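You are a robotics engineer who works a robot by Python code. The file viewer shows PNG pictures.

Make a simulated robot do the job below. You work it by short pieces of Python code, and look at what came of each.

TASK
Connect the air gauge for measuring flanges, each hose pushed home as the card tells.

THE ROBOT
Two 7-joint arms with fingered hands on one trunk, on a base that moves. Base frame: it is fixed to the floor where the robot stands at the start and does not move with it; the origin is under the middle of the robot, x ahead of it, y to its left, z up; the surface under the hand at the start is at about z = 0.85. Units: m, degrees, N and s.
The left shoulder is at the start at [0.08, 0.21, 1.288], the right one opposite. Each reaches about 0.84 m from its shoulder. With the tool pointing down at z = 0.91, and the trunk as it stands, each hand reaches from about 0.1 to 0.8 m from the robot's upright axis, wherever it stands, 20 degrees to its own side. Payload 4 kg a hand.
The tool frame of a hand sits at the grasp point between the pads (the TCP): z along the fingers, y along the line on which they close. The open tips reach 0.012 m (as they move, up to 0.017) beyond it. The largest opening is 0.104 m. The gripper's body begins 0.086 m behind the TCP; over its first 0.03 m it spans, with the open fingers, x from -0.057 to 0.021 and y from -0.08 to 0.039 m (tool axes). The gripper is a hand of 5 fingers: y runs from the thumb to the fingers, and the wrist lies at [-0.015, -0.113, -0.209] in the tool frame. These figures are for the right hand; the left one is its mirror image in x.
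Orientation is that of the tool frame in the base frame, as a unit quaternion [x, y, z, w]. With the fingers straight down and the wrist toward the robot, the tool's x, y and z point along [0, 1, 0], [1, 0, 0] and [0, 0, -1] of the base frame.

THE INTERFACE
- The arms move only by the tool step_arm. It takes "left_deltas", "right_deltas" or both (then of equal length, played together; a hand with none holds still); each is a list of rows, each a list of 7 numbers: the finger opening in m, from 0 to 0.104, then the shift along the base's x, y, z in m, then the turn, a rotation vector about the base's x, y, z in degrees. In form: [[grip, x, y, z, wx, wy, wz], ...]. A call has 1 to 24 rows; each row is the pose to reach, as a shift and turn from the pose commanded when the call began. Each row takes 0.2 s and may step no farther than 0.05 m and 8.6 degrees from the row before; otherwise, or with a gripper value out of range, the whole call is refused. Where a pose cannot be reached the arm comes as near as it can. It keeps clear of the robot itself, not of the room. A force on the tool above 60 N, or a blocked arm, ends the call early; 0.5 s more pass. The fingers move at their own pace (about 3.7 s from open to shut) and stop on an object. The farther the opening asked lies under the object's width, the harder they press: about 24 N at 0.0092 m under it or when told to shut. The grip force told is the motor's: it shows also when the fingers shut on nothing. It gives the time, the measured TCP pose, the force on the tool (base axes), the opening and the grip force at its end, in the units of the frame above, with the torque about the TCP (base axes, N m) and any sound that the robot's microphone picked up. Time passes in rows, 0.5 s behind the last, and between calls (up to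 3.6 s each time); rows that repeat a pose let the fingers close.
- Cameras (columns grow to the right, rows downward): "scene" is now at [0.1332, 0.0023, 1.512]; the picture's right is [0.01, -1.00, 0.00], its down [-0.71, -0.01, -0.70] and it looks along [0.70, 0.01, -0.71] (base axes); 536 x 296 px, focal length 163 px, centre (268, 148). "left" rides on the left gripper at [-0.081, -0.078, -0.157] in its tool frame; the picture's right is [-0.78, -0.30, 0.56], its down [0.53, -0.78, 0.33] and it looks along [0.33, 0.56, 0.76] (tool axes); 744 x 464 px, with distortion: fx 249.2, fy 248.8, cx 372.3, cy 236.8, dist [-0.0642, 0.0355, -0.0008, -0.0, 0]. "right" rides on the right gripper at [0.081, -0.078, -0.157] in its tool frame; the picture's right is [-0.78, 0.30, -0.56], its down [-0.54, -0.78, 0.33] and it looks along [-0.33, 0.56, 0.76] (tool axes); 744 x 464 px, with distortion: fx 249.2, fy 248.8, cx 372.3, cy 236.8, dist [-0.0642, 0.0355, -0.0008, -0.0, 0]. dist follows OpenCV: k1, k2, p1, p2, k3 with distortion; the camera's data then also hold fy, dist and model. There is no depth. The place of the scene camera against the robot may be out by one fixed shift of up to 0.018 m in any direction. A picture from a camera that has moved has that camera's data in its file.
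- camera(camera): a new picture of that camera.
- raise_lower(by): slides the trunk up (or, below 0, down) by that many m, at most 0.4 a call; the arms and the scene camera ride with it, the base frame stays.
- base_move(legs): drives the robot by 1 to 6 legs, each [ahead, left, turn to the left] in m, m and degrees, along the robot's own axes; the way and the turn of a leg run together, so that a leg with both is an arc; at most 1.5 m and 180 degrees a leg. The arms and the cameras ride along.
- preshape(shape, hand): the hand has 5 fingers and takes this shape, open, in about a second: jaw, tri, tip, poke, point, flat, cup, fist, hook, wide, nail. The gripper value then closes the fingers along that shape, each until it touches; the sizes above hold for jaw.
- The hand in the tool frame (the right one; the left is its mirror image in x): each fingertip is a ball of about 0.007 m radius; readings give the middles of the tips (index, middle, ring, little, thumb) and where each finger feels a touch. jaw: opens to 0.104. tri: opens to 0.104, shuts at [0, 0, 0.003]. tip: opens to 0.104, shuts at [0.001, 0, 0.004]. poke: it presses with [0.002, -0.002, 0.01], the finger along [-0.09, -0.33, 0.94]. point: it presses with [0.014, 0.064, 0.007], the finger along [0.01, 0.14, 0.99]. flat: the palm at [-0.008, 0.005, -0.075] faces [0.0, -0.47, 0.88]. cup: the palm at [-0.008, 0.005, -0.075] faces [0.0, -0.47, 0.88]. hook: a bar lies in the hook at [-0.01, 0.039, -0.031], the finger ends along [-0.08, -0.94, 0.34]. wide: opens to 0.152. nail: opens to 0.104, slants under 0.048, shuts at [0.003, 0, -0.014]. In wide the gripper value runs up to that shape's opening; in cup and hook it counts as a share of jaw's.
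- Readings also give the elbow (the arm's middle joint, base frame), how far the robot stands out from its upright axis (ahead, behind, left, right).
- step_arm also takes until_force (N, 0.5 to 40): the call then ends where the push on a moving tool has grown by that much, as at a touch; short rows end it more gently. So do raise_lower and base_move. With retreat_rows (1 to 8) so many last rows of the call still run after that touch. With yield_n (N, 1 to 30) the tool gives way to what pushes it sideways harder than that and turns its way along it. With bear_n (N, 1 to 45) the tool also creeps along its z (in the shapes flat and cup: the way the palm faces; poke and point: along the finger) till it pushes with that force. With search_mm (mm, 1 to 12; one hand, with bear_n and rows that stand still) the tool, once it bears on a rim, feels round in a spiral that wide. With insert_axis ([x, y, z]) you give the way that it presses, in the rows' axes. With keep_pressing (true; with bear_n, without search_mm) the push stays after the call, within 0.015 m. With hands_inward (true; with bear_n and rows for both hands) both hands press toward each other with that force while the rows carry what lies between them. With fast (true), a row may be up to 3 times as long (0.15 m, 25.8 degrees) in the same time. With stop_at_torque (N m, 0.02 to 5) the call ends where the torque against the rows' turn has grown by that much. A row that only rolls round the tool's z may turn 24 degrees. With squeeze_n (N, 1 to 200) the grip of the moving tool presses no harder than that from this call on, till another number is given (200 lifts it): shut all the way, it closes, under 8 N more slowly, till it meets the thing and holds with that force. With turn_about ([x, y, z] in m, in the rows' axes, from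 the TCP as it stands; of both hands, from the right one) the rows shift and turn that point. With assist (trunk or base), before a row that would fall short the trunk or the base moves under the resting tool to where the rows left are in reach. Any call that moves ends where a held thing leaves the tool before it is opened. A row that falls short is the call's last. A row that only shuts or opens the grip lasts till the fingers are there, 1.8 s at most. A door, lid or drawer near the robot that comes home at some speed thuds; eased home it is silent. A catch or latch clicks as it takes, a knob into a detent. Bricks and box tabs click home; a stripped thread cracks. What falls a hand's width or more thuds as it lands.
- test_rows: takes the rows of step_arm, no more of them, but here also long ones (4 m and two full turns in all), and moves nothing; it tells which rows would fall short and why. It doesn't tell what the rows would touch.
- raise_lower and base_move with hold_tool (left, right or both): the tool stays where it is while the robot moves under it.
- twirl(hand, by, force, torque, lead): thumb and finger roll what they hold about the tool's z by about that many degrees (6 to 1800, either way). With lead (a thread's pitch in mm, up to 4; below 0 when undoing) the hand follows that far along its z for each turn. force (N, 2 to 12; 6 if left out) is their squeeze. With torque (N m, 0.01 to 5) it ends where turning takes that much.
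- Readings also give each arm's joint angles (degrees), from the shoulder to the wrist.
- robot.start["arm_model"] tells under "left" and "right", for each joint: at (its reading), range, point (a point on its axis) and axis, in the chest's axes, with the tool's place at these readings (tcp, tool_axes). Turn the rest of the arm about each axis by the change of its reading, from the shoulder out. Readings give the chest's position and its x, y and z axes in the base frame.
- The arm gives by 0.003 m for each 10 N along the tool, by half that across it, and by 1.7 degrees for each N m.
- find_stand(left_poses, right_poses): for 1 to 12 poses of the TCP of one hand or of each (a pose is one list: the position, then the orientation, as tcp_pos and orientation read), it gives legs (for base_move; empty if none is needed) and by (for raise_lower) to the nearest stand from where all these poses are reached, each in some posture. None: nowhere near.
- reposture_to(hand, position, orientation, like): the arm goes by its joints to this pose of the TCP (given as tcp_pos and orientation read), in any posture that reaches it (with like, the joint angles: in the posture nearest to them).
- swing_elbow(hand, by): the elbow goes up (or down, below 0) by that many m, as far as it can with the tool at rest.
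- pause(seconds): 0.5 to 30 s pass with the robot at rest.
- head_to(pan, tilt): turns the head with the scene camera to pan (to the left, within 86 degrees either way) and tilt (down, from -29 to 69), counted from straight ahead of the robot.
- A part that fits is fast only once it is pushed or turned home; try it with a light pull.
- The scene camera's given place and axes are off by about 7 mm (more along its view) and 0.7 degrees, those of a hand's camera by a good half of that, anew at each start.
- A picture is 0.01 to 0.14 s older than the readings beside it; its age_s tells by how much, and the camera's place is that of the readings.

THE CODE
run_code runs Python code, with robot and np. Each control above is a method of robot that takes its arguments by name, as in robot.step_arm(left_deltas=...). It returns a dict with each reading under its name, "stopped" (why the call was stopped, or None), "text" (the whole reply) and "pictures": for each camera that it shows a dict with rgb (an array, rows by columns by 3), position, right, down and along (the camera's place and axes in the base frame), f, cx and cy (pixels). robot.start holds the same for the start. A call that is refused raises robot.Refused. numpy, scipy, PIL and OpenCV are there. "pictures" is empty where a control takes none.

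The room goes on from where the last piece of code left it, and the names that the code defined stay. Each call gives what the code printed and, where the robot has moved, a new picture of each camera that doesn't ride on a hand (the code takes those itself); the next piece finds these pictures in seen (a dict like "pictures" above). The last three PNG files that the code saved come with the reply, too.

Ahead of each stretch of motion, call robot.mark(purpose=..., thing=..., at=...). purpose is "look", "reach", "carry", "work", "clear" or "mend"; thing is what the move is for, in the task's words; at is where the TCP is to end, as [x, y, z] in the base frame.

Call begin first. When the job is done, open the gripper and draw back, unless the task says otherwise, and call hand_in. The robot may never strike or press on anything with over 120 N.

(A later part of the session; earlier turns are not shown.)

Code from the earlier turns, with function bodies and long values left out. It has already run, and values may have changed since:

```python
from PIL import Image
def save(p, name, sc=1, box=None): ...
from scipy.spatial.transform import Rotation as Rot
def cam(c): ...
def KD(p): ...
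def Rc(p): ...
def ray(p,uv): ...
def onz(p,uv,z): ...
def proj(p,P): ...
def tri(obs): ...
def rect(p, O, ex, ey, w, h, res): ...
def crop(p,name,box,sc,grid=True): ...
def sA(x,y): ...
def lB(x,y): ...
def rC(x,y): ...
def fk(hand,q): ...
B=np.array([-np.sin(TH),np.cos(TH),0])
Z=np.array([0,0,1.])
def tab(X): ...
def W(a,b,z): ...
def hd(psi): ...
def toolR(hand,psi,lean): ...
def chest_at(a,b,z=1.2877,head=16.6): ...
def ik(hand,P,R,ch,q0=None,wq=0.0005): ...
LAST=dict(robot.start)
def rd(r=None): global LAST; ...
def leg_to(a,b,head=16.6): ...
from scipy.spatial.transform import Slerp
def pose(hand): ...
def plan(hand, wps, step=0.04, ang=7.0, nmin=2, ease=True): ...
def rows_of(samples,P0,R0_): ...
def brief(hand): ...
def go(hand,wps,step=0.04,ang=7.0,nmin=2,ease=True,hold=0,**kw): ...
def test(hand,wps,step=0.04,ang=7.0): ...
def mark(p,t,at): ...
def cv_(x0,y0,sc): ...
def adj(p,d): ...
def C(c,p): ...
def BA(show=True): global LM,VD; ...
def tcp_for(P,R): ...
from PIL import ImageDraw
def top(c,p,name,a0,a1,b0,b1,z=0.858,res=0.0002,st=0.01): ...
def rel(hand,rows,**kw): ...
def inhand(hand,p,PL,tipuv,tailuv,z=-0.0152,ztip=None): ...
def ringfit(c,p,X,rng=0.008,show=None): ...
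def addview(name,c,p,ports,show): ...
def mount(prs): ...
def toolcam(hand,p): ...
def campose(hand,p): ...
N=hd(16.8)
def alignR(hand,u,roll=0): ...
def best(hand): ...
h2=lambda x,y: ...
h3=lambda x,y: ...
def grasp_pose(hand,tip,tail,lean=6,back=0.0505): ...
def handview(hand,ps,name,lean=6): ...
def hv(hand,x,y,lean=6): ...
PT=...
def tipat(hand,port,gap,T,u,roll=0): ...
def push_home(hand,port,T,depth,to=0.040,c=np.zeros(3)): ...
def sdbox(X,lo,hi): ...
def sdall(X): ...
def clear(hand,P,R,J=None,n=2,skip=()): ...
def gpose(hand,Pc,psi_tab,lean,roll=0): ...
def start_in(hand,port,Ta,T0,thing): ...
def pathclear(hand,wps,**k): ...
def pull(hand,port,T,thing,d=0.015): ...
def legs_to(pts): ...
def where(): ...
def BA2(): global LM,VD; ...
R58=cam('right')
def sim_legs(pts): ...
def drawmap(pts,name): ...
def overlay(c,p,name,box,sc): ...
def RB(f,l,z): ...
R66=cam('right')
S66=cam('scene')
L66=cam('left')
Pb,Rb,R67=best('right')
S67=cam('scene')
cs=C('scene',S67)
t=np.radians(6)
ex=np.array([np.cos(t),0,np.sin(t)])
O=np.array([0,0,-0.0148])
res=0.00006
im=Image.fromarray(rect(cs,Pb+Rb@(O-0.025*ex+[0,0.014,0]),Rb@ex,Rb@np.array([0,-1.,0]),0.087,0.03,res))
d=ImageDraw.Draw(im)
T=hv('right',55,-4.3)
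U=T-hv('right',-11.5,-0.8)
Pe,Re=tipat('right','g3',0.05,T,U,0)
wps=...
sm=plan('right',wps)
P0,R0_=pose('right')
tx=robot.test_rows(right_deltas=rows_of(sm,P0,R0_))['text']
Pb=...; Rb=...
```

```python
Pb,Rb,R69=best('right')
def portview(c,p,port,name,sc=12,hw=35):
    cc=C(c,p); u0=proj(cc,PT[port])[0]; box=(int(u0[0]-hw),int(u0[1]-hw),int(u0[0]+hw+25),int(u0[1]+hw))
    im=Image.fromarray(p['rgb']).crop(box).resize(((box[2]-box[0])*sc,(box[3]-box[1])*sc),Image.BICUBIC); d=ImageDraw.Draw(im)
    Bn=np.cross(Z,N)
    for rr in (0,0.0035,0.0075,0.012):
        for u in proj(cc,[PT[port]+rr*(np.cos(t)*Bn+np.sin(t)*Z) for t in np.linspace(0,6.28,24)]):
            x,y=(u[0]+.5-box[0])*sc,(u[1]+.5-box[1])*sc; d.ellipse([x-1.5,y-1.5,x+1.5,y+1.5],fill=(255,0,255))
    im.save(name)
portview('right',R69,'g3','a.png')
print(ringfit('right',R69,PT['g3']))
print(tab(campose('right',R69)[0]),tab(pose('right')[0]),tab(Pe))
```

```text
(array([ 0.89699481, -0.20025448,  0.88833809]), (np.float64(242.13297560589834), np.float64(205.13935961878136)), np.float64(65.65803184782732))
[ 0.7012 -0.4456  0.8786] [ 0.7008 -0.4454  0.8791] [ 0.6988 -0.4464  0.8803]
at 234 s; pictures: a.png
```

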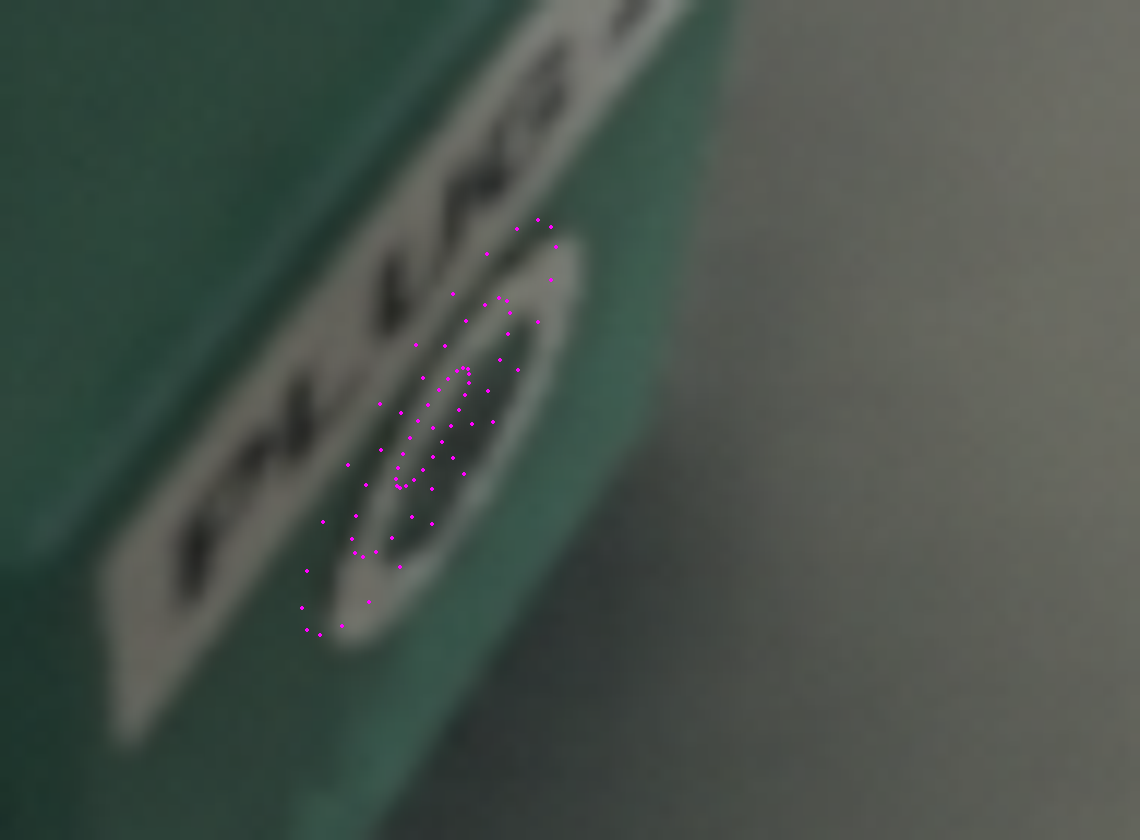

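```python
X=onz(C('right',R69),(242.1,205.1),0.895); print(tab(X))
PT['g3']=W(0.8011,(tab(X)[1]-0.4443)/2,0.895)
T=hv('right',55,-3.8); U=T-hv('right',-11.5,-0.8)
Pe,Re=tipat('right','g3',0.008,T,U,0)
mark('carry','red hose plug to BORE PLUG 25',Pe)
r=go('right',[(Pe,Re,0.0)],step=0.015)
Pb,Rb,R70=best('right'); handview('right',[R69,R70],'a.png'); portview('right',R70,'g3','b.png')
print(tab(Pb+Rb@T-PT['g3']), tab(Rb@U/np.linalg.norm(U)))
```

```text
[ 0.8009 -0.4448  0.895 ]
t 235.7 stopped None | right tab [ 0.7395 -0.4491  0.8794] F(tab) [-0.1  0.  -0.1] T [0.0, 0.01, -0.01] open 0.0078 gf 8.3 q [22.1, 61.5, -100.1, 60.2, 40.0, -93.2, 143.4] elbow [ 0.5166 -0.5444  1.1919]
    ['right_touch: [[0.0029, 0.0063, -0.0143], -, -, -, [0.0032, -0.0077, -0.0147]]', "right joints allow a turn about the tool's z of: [70.0, -360.0]"]
[-0.0078 -0.0025 -0.0007] [1.     0.0066 0.0047]
at 236 s; pictures: scene, a.png, b.png
```

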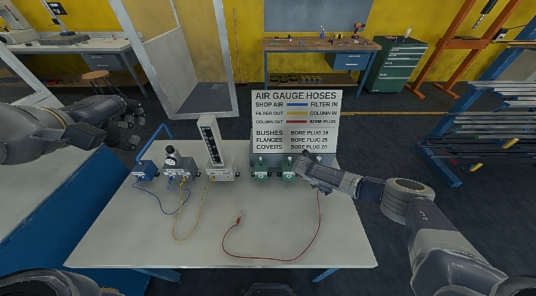

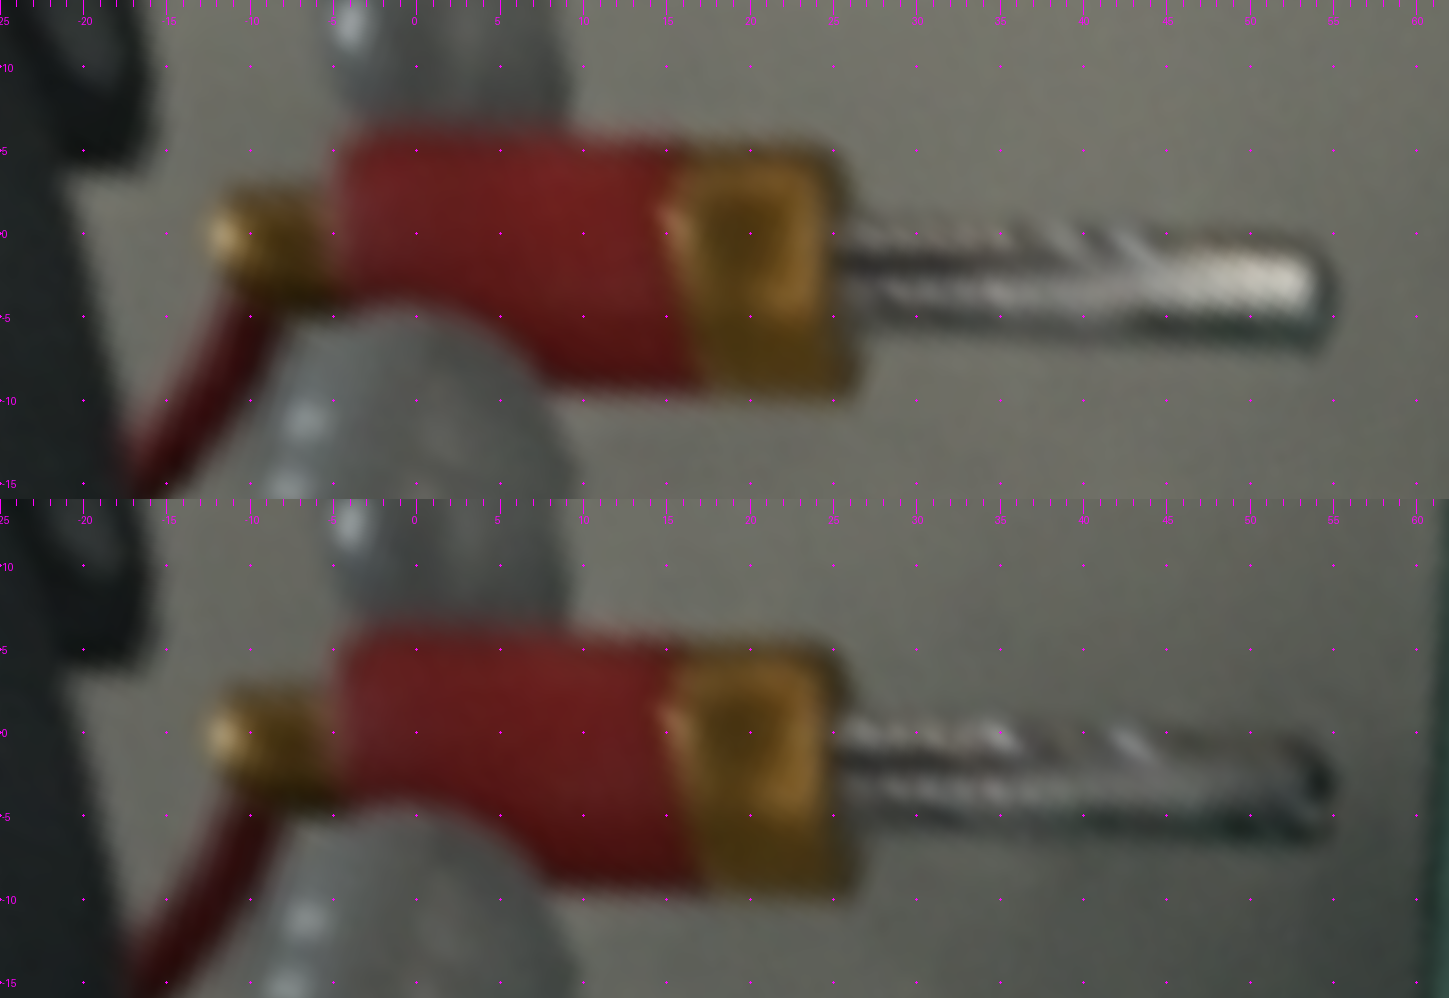

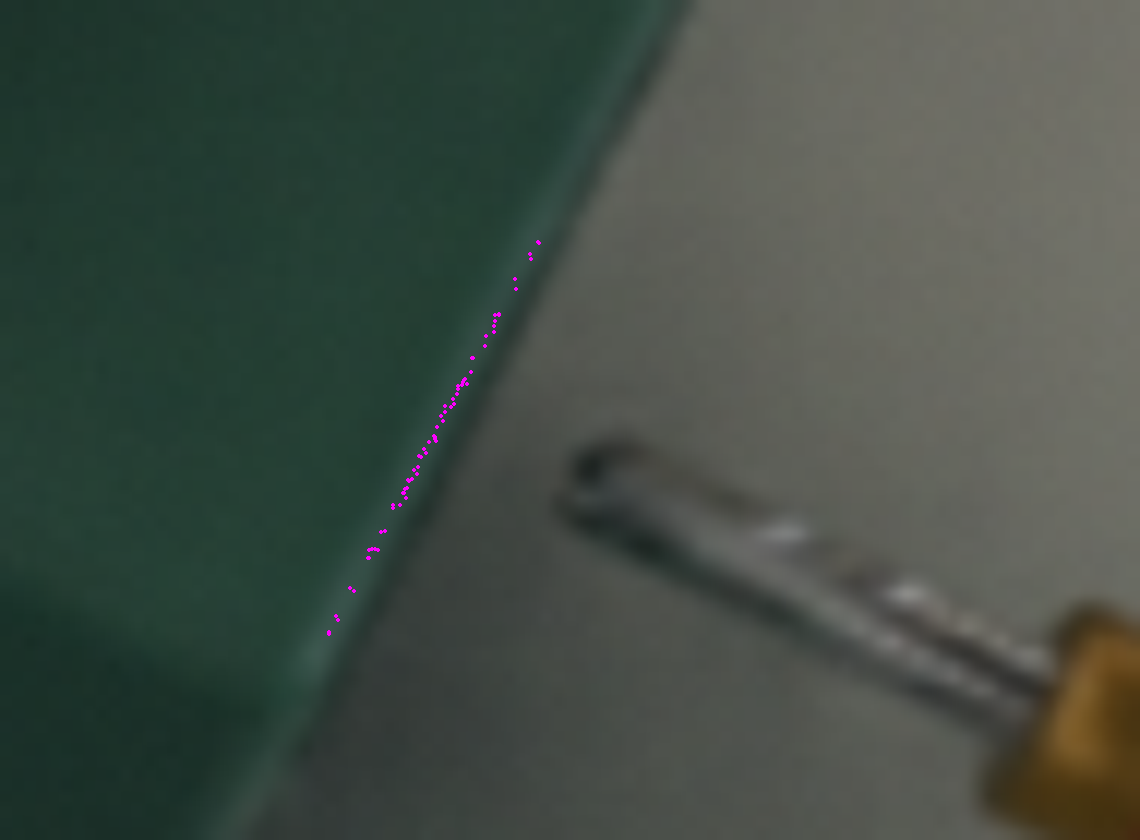

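```python
Ta=hv('right',55,-3.1)
Pb,Rb,_=best('right'); print(tab(Pb+Rb@Ta-PT['g3']),tab(campose('right',_)[0]),tab(pose('right')[0]))
dep,R71=start_in('right','g3',Ta,T,'red hose into BORE PLUG 25')
handview('right',[R70,R71],'a.png'); save(R71,'b.png',1.5)
```

```text
[-0.0078 -0.0032 -0.0007] [ 0.7402 -0.4485  0.8792] [ 0.7395 -0.4491  0.8794]
t 237.6 stopped None | right tab [ 0.7583 -0.4472  0.8806] F(tab) [-2.1 -0.5  0.1] T [0.02, -0.02, 0.0] open 0.0082 gf 8.0 q [18.9, 62.1, -98.2, 54.8, 40.5, -91.7, 141.1] elbow [ 0.5252 -0.5336  1.1949]
    ['right_touch: [[0.0033, 0.0063, -0.0139], -, -, -, [0.0029, -0.0082, -0.0152]]', "right joints allow a turn about the tool's z of: [60.0, -220.0]"]
tip-port [0.0105 0.     0.0009]
at 238 s; pictures: scene, a.png, b.png
```

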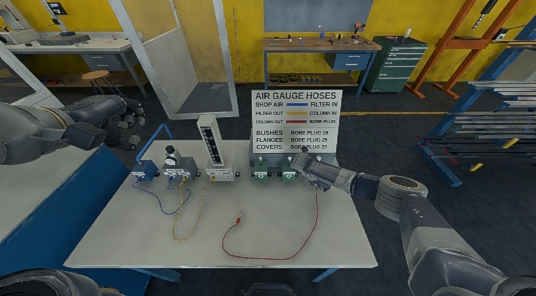

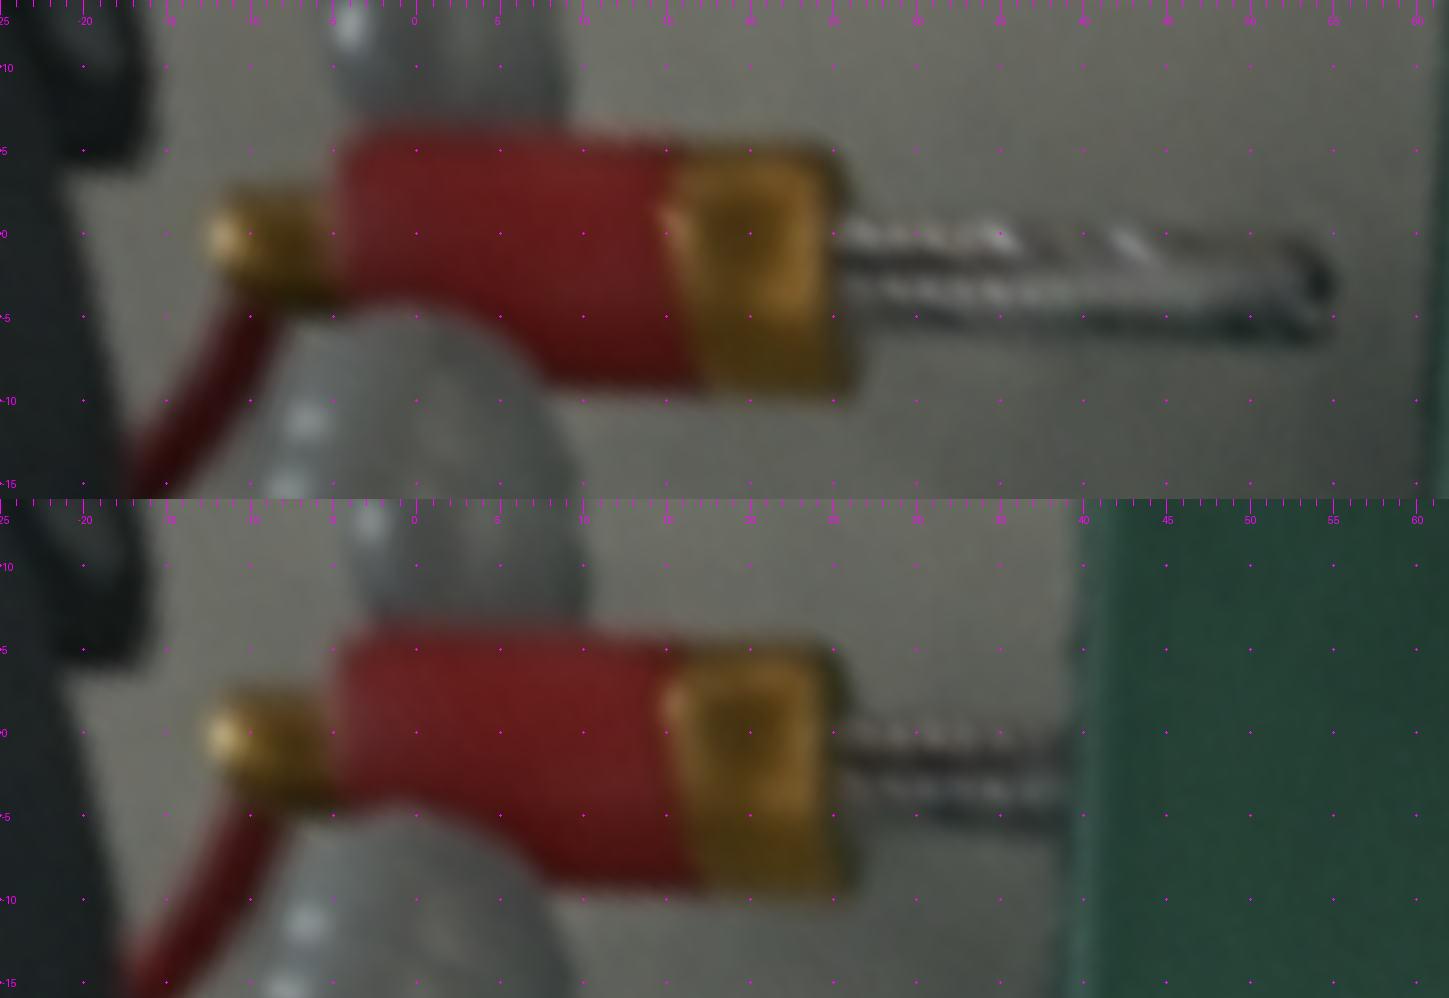

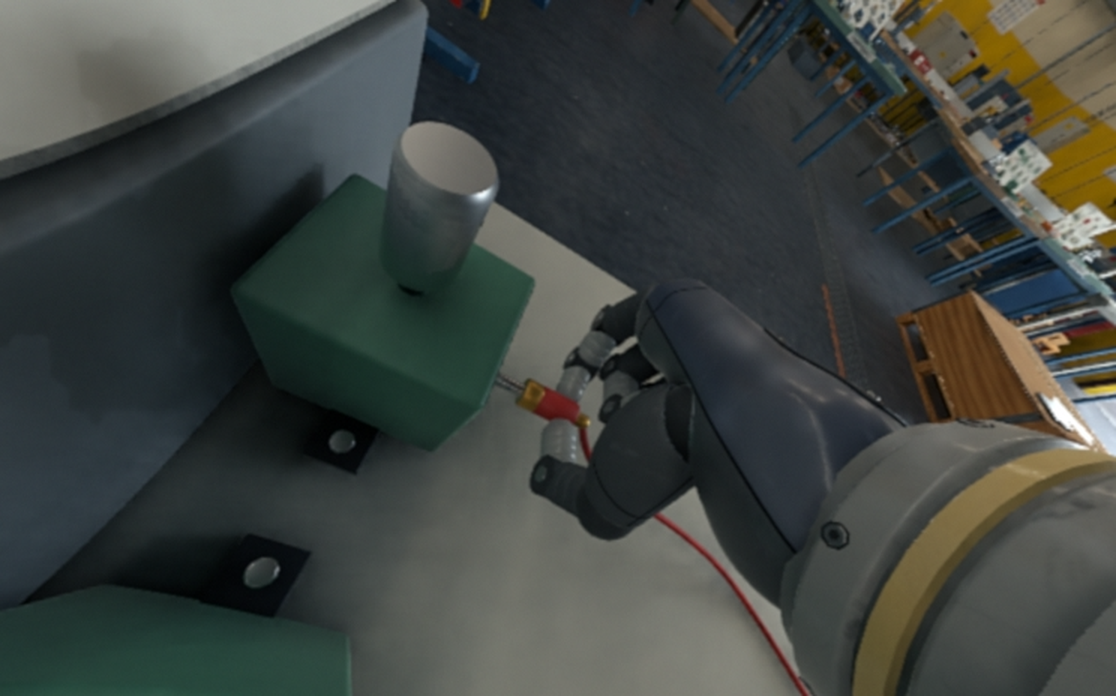

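```python
r,R72=push_home('right','g3',T,dep+0.0005,to=0.043,c=-0.0006*Z)
handview('right',[R71,R72],'a.png'); save(R72,'b.png',1.5)
```

```text
t 240.1 stopped None | right tab [ 0.781  -0.4467  0.8802] F(tab) [-19.9  -1.8   1.4] T [0.12, -0.33, -0.08] open 0.008 gf 23.9 q [13.3, 62.7, -95.3, 44.2, 41.5, -88.4, 136.7] elbow [ 0.535  -0.5078  1.1983]
    ['right_touch: [[0.003, 0.0068, -0.0139], -, -, -, [0.0002, -0.007, -0.016]]', "right joints allow a turn about the tool's z of: [30.0, -200.0]", 'heard: snap']
tip-port [ 0.0337 -0.0004 -0.0004] torque tab [ 0.0207 -0.3505 -0.08  ]
at 240 s; pictures: scene, a.png, b.png
```

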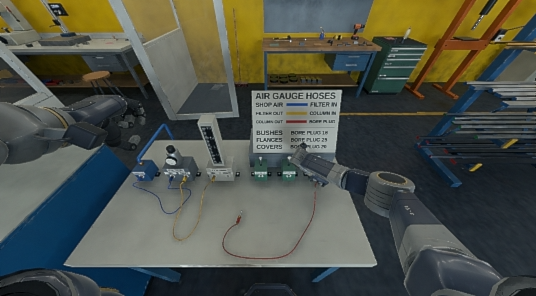

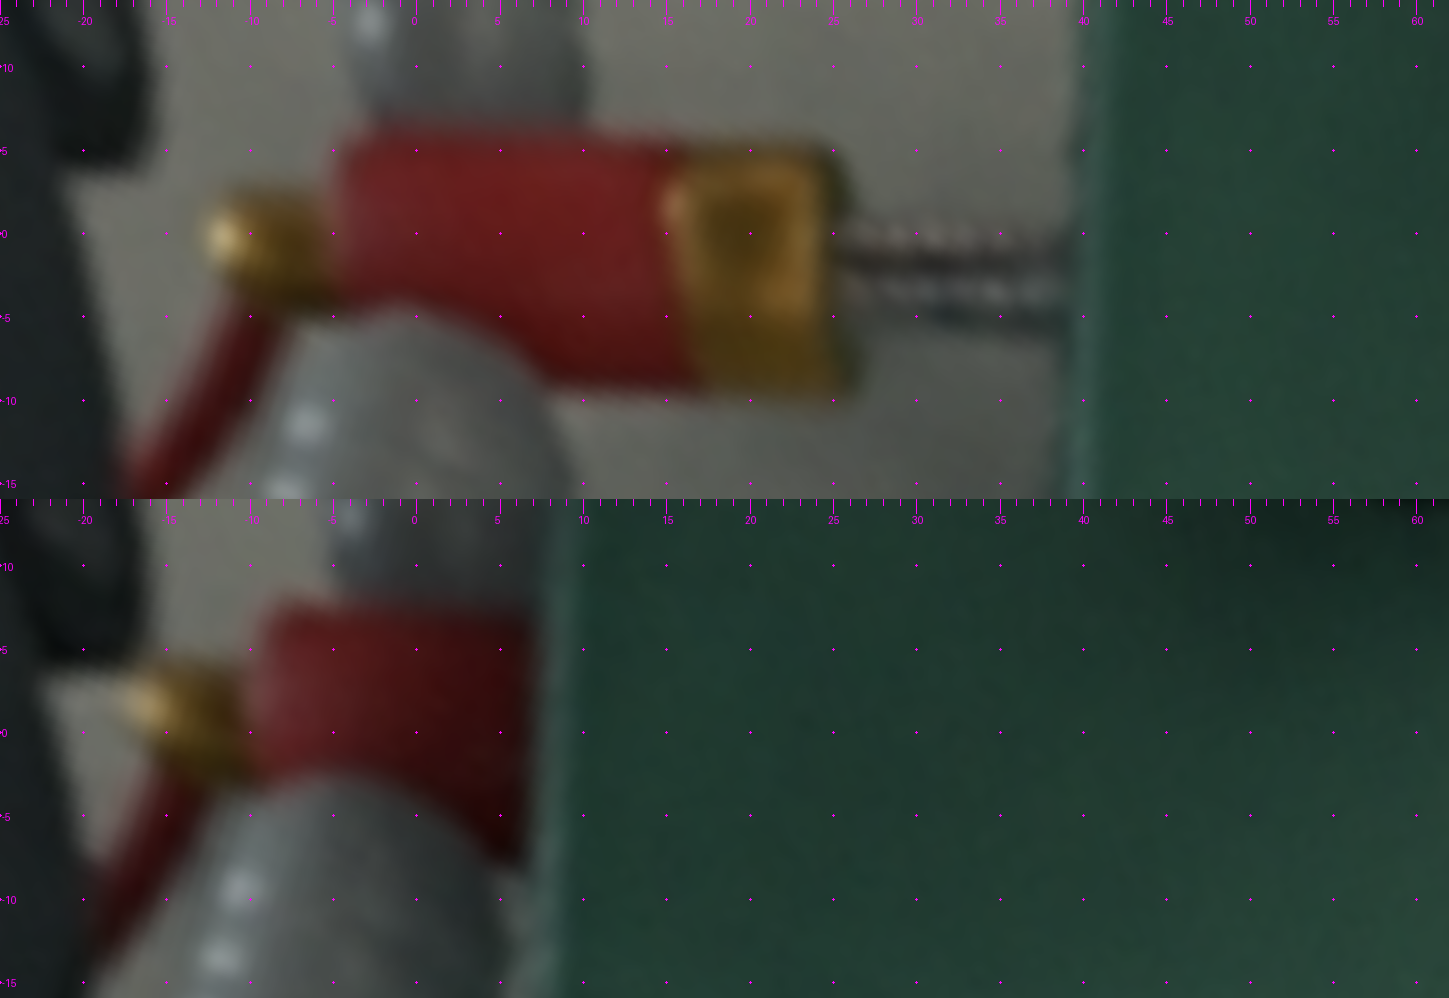

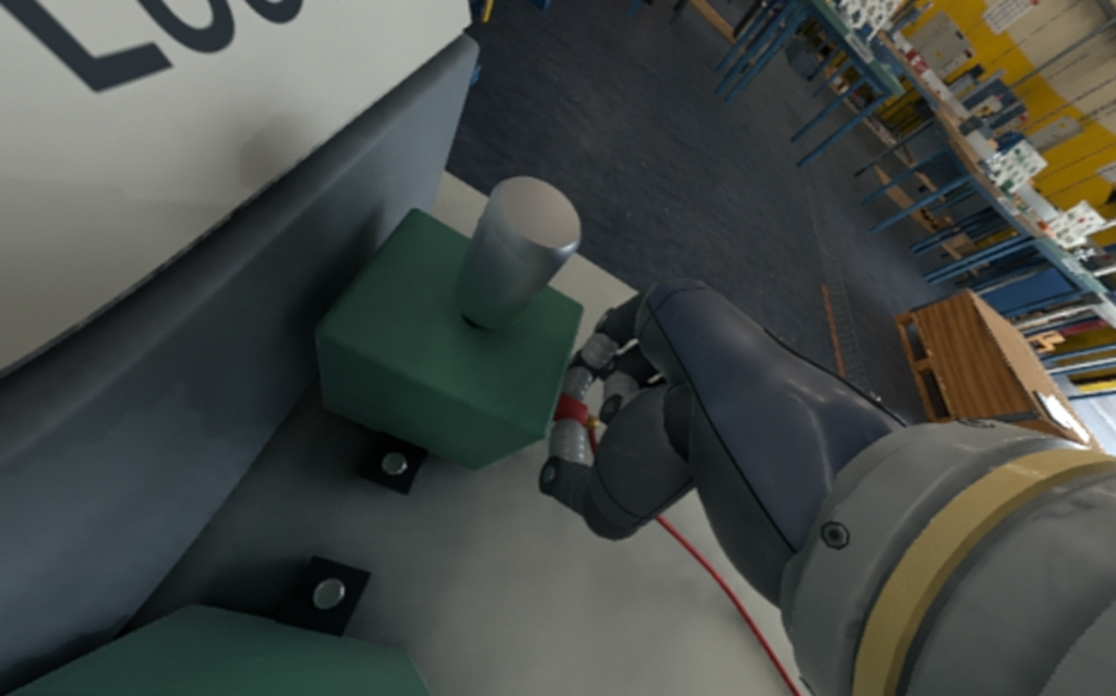

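```python
ok=pull('right','g3',T,'red hose in BORE PLUG 25',0.0155); print(ok)
R73=cam('right'); handview('right',[R72,R73],'a.png')
L73=cam('left'); t2=top('left',L73,'b.png',0.56,0.72,-0.16,0.0,z=0.8573,res=0.0002)
S73=cam('scene'); t3=top('scene',S73,'c.png',0.56,0.72,-0.16,0.0,z=0.8573,res=0.0002)
```

```text
t 241.2 stopped None | right tab [ 0.7782 -0.4465  0.8808] F(tab) [ 4.9 -1.5 -1.9] T [-0.02, 0.08, -0.01] open 0.0075 gf 24.1 q [15.5, 63.2, -97.3, 48.5, 42.1, -89.3, 138.6] elbow [ 0.5312 -0.5177  1.1976]
    ['right_touch: [[0.004, 0.0068, -0.0143], -, -, -, [0.0019, -0.0073, -0.0152]]', "right joints allow a turn about the tool's z of: [40.0, -210.0]"]
tip-port [0.0298 0.0013 0.0007]
True
at 241 s; pictures: scene, a.png, b.png, c.png
```

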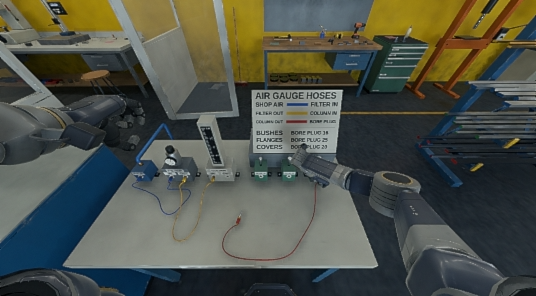

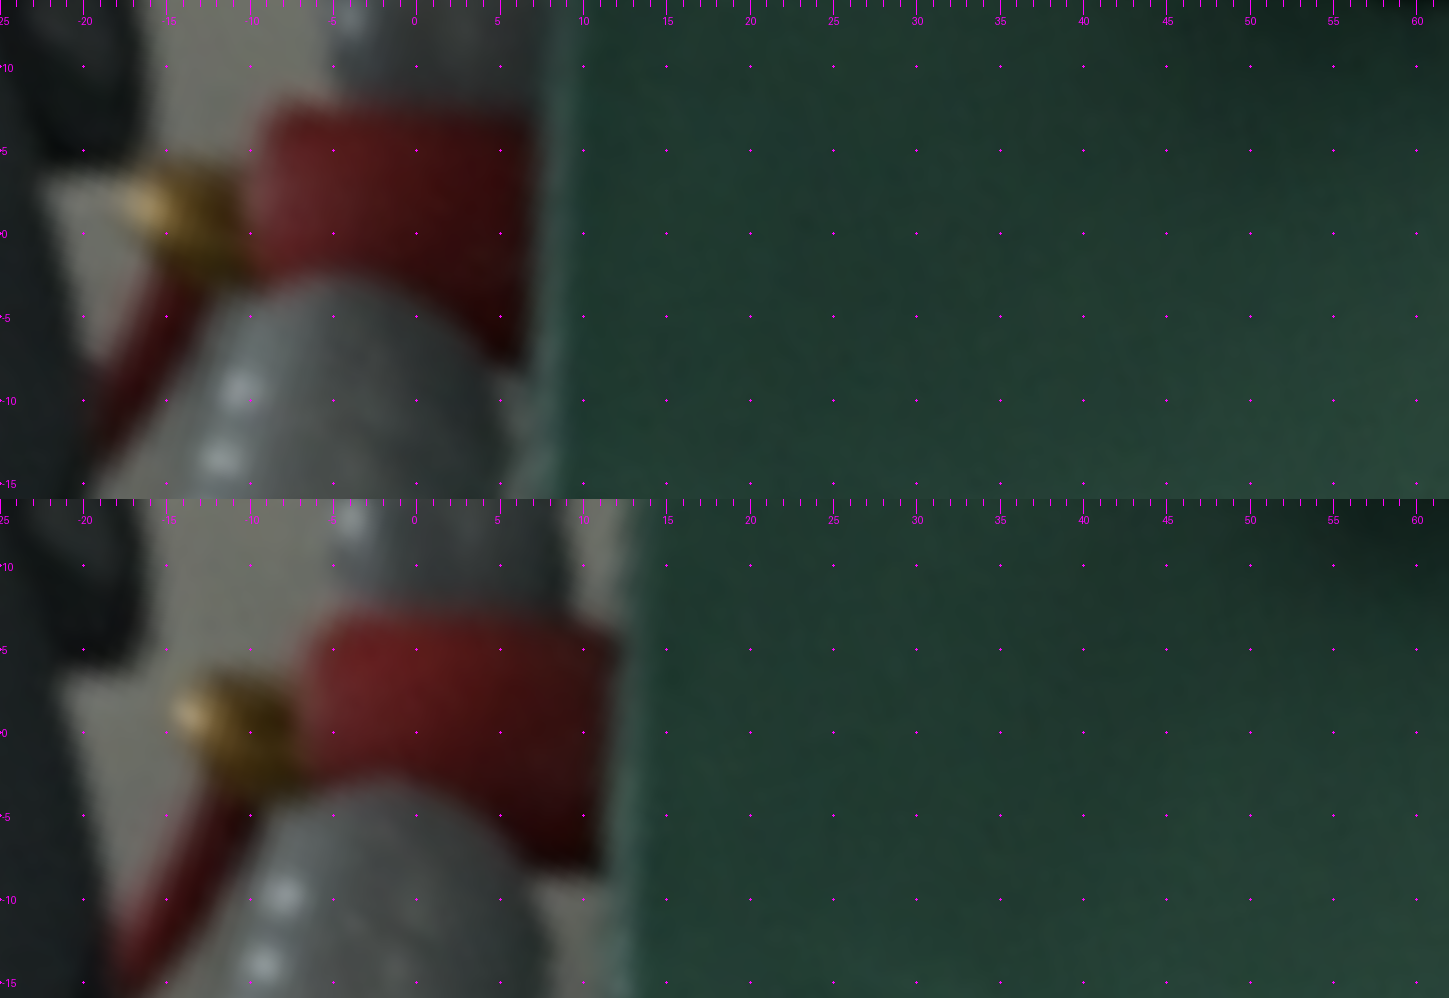

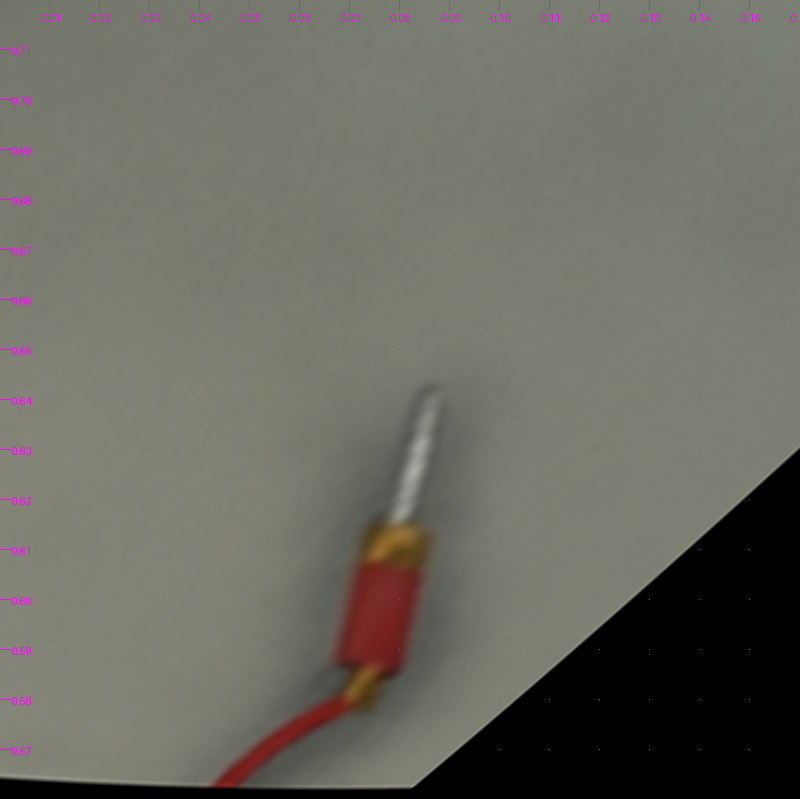

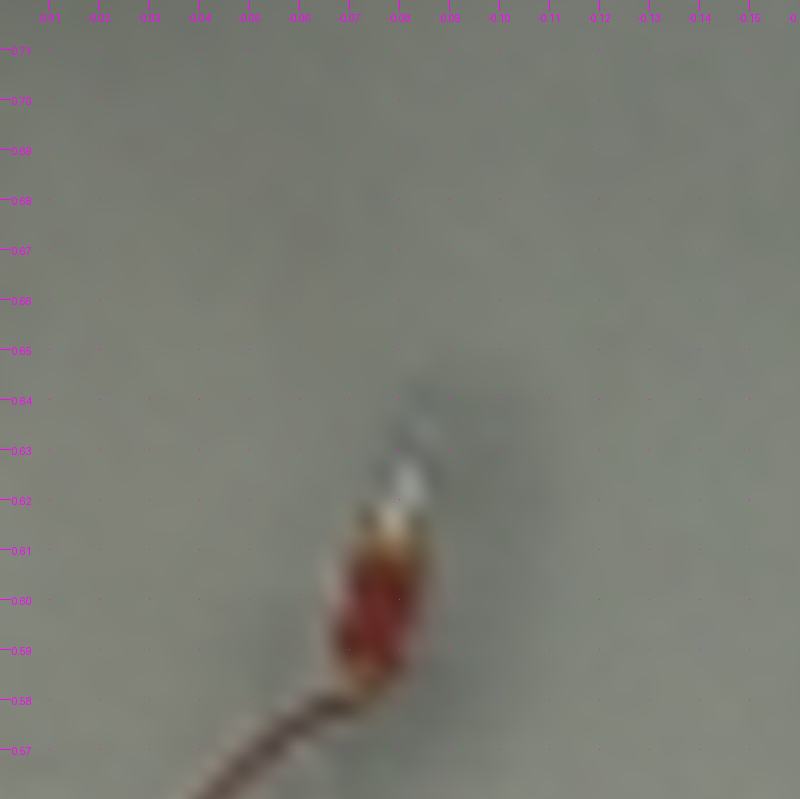

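```python
P,R=pose('right'); Pend=W(0.64,-0.535,0.97)
mark('clear','red hose in BORE PLUG 25',Pend)
r=rel('right',[(0.010,0.003*N),(0.025,0.003*N)])
P,R=pose('right')
wps=[(P-0.022*R[:,2]-0.005*N,R,0.025),(W(0.72,-0.465,0.935),R,0.025),(Pend,toolR('right',16.6,10),0.025)]
pathclear('right',wps,step=0.03)
if r['right_opening']>0.02:
    r=go('right',wps,step=0.03)
R74=cam('right'); portview('right',R74,'g3','a.png'); save(R74,'b.png',1.5)
Pt,Rg,psi=grasp_pose('left',t2(431,385),t2(357,703),back=0.051); print(tab(Pt),psi-16.6)
Pl,Rl=pose('left'); Rm=Slerp([0,1],Rot.from_matrix([Rl,Rg]))
wl=[(W(0.605,0.02,1.10),Rm(0.6).as_matrix(),0.025),(Pt+0.075*Z,Rg,0.025),(Pt+0.024*Z,Rg,0.025)]
pathclear('left',wl); test('left',wl)
ch=(np.array(LAST['chest position']),np.array(LAST['chest axes']).T); q=np.array(LAST['left_joint angles'])
for Pw,Rw,g in wl:
    q,e,ea,J=ik('left',Pw,Rw,ch,q); print(q.round(0),round(e,4),round(ea,1),tab(J[3]),tab(J[5]),clear('left',Pw,Rw,J))
```

```text
t 242.7 stopped None | right tab [ 0.7782 -0.4462  0.8793] F(tab) [ 0.  -1.  -0.6] T [0.01, 0.0, -0.02] open 0.0251 gf 0.0 q [14.9, 63.1, -97.1, 47.6, 42.3, -89.2, 138.1] elbow [ 0.5327 -0.5167  1.1987]
    ["right joints allow a turn about the tool's z of: [40.0, -200.0]"]
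clearance [0.016, 0.026, 0.049, 0.074, 0.097, 0.119, 0.141, 0.159, 0.168] (0.016, 'g3', 'tip_')
t 244.9 stopped None | right tab [ 0.6406 -0.5348  0.9695] F(tab) [-0.2 -0.1 -0.3] T [0.02, -0.01, 0.01] open 0.0245 gf 0.1 q [54.7, 69.2, -108.3, 101.9, 36.3, -102.4, 146.1] elbow [ 0.4238 -0.6682  1.2272]
    ["right joints allow a turn about the tool's z of: [40.0, -360.0]"]
[ 0.5922 -0.0733  0.8432] -13.09984308226626
clearance [0.225, 0.211, 0.194, 0.178, 0.167, 0.164, 0.167, 0.171, 0.177, 0.183, 0.189, 0.183, 0.183, 0.183, 0.177] (0.164, 'column', 'ipip')
15 every row is in reach
left fingertips at the last pose, as now bent (base frame): [[0.587, 0.119, 0.88], [0.574, 0.094, 0.912], [0.557, 0.09, 0.918], [0.546, 0.089, 0.924], [0.589, 0.078, 0.881]]
[  54.   73.  -99.  133.   25. -115.  116.] 0.0001 0.0 [0.4391 0.2375 1.2445] [ 0.471  -0.0593  1.2806] [(0.17, 'column', 'ipip'), (0.237, 'colbase', 'itip')]
[  28.   50. -104.   98.   27. -115.  153.] 0.0 0.0 [0.4817 0.1207 1.1428] [ 0.5307 -0.1754  1.1247] [(0.103, 'table', 'ipip'), (0.183, 'colbase', 'ipip')]
[  28.   47. -109.   90.   24. -107.  154.] 0.0 0.0 [0.4732 0.1142 1.1301] [ 0.5307 -0.1755  1.0737] [(0.052, 'table', 'ipip'), (0.177, 'g1', 'cam')]
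at 245 s; pictures: scene, a.png, b.png
```

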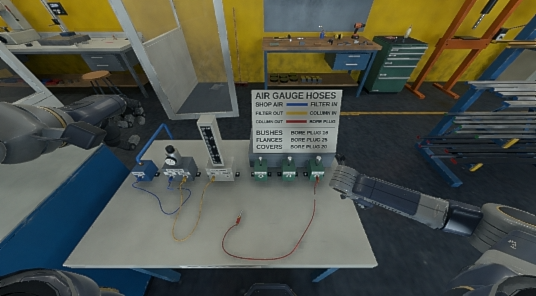

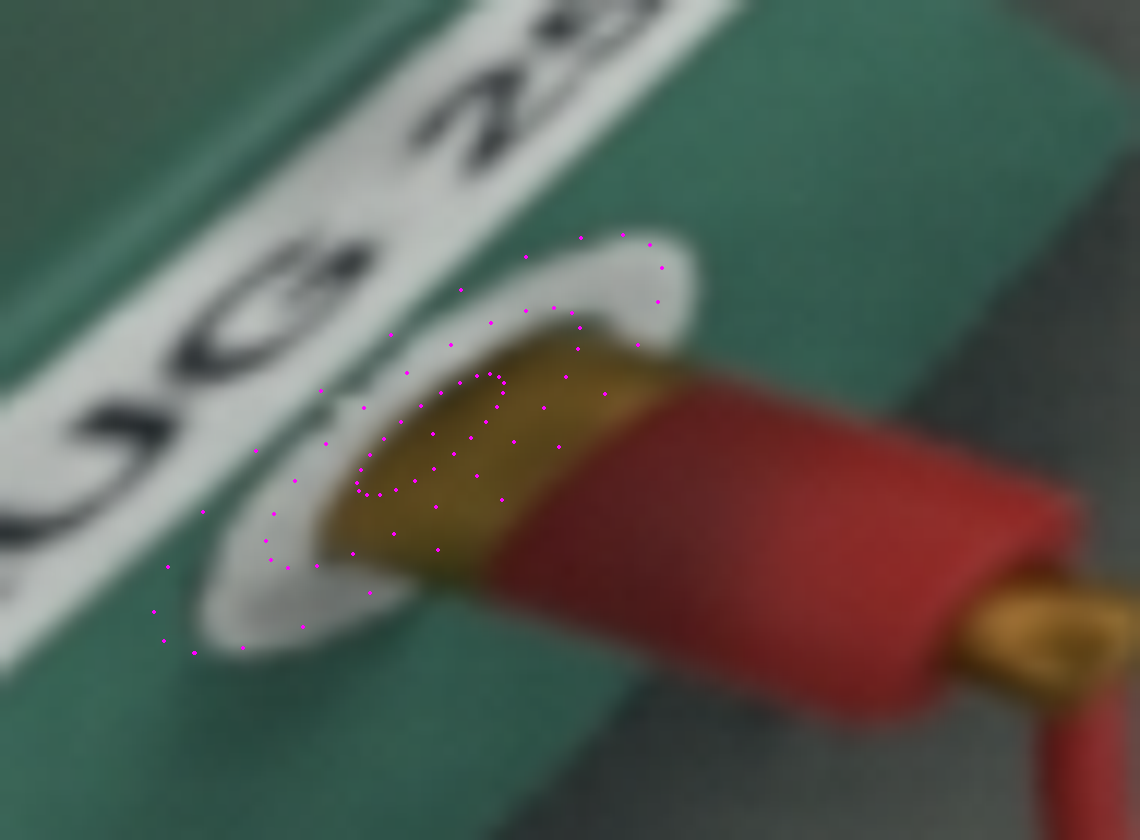

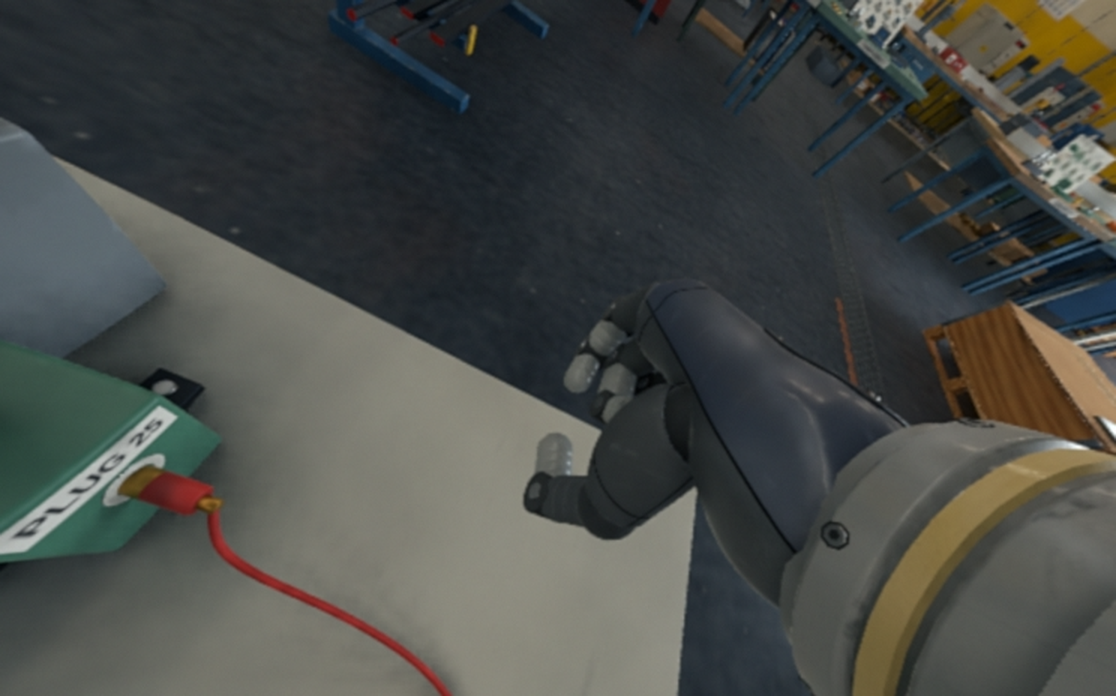

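```python
wl=[(W(0.605,0.0,1.10),Rm(0.5).as_matrix(),0.025),(Pt+0.075*Z+0.006*B,Rm(0.92).as_matrix(),0.025),(Pt+0.024*Z,Rg,0.025)]
sm=plan('left',wl); P0,R0_=pose('left'); tx=robot.test_rows(left_deltas=rows_of(sm,P0,R0_))['text']; print(len(sm),tx)
if tx.startswith('every row'):
    mark('reach','red hose, second plug',Pt)
    r=go('left',wl)
    L75=cam('left'); save(L75,'a.png',1.5); t2=top('left',L75,'b.png',0.555,0.66,-0.125,-0.025,z=0.8573,res=0.0001)
```

```text
14 every row is in reach
left fingertips at the last pose, as now bent (base frame): [[0.587, 0.119, 0.88], [0.574, 0.094, 0.912], [0.557, 0.09, 0.918], [0.546, 0.089, 0.924], [0.589, 0.078, 0.881]]
t 248.1 stopped None | left tab [ 0.5889 -0.0728  0.8661] F(tab) [-0.4 -0.4  0.2] T [0.02, -0.02, -0.01] open 0.0258 gf 0.1 q [26.7, 49.0, -111.4, 90.7, 27.0, -106.6, 157.7] elbow [0.4838 0.1145 1.1372]
    ["left joints allow a turn about the tool's z of: [360.0, -30.0]"]
at 248 s; pictures: scene, a.png, b.png
```

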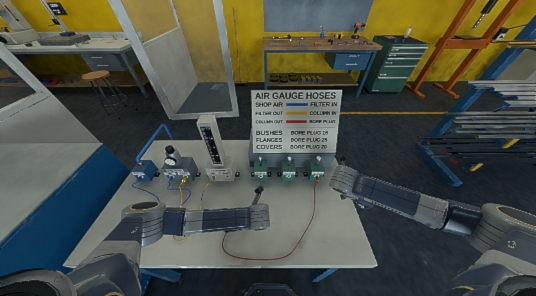

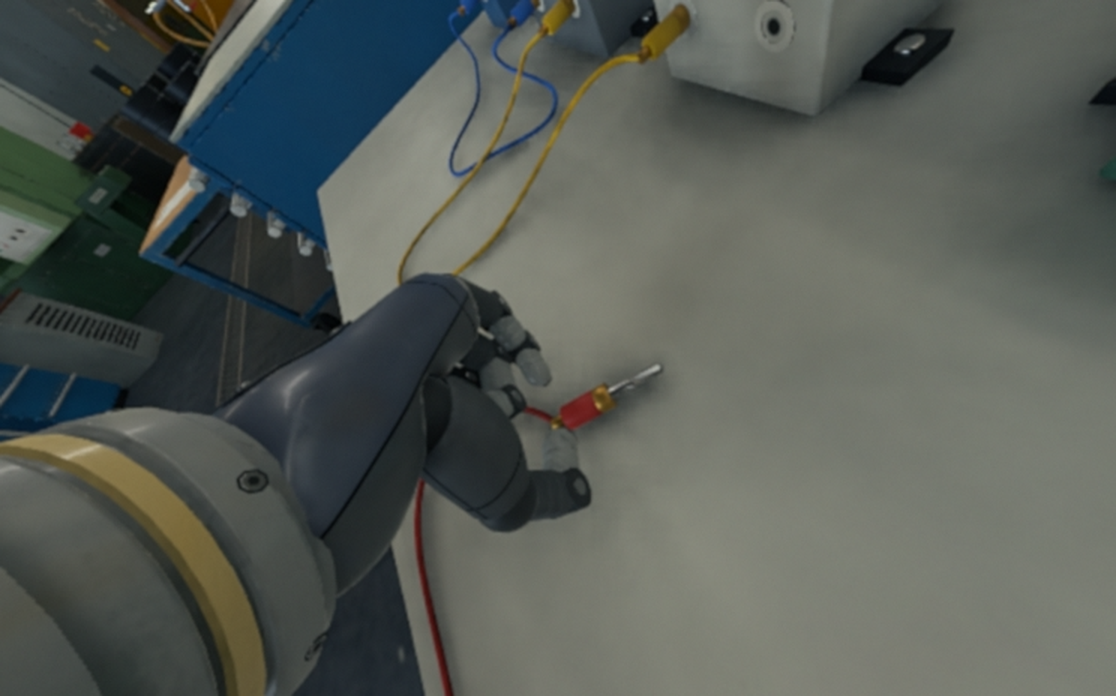

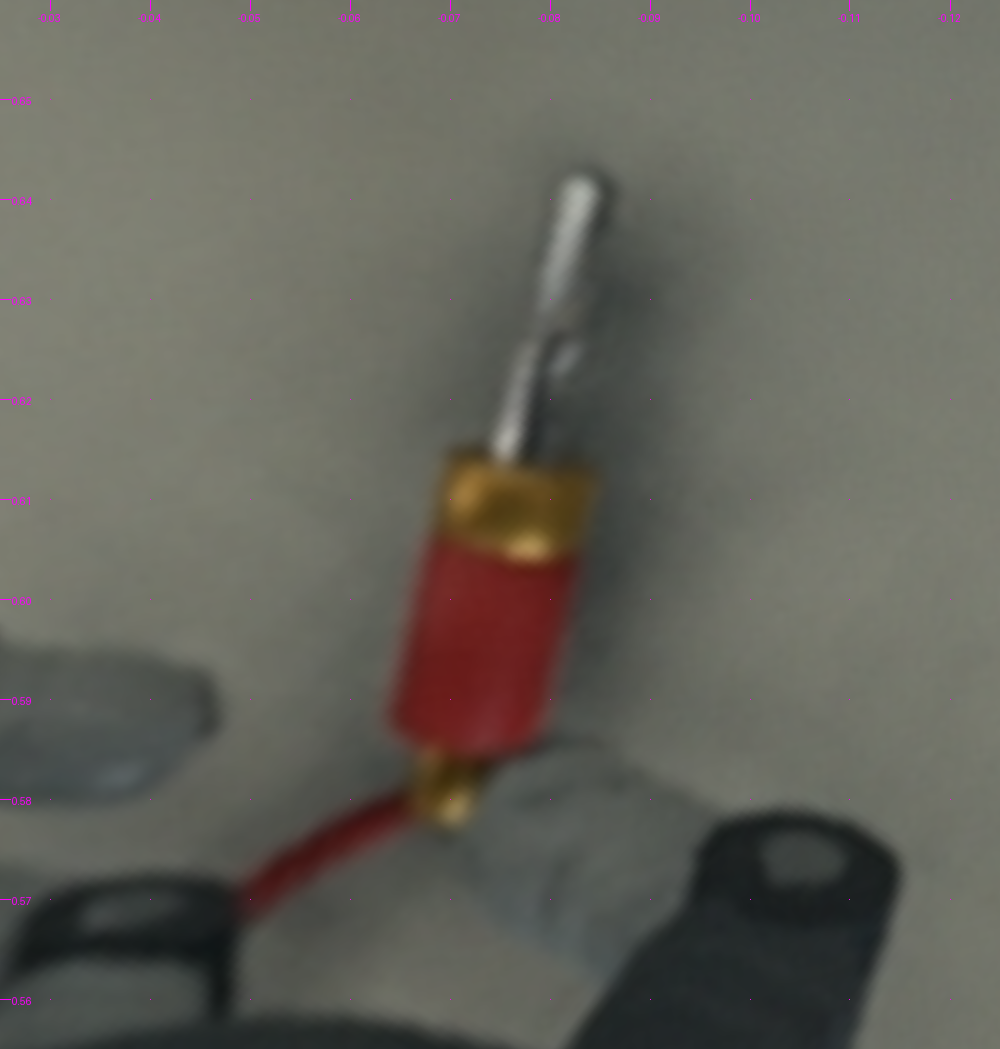

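```python
Pb,Rb,L76=best('left'); print(tab(campose('left',L76)[0]),tab(campose('left',L75)[0]),tab(pose('left')[0]))
print(tab(ringfit('left',L76,PT['colout'])[0]))
Pt,Rg,psi=grasp_pose('left',t2(586,170),t2(440,820),back=0.0505); print(tab(Pt),psi-16.6)
mark('reach','red hose, second plug',Pt)
r=go('left',[(Pt+0.0012*Z,Rg,0.025)],step=0.008)
L77=cam('left'); handview('left',[L77],'a.png'); save(L77,'b.png',1.5)
```

```text
[ 0.5882 -0.0719  0.8663] [ 0.5882 -0.0719  0.8663] [ 0.5889 -0.0728  0.8661]
[0.8008 0.002  0.8946]
[ 0.5925 -0.0712  0.8432] -12.659406785019975
t 249.5 stopped None | left tab [ 0.5941 -0.074   0.8451] F(tab) [ 0.1 -0.6 -0.2] T [-0.01, -0.02, -0.03] open 0.0258 gf 0.0 q [25.9, 47.4, -111.5, 86.1, 25.9, -103.3, 157.1] elbow [0.4806 0.1128 1.1324]
    ["left joints allow a turn about the tool's z of: [360.0, -40.0]"]
at 250 s; pictures: scene, a.png, b.png
```

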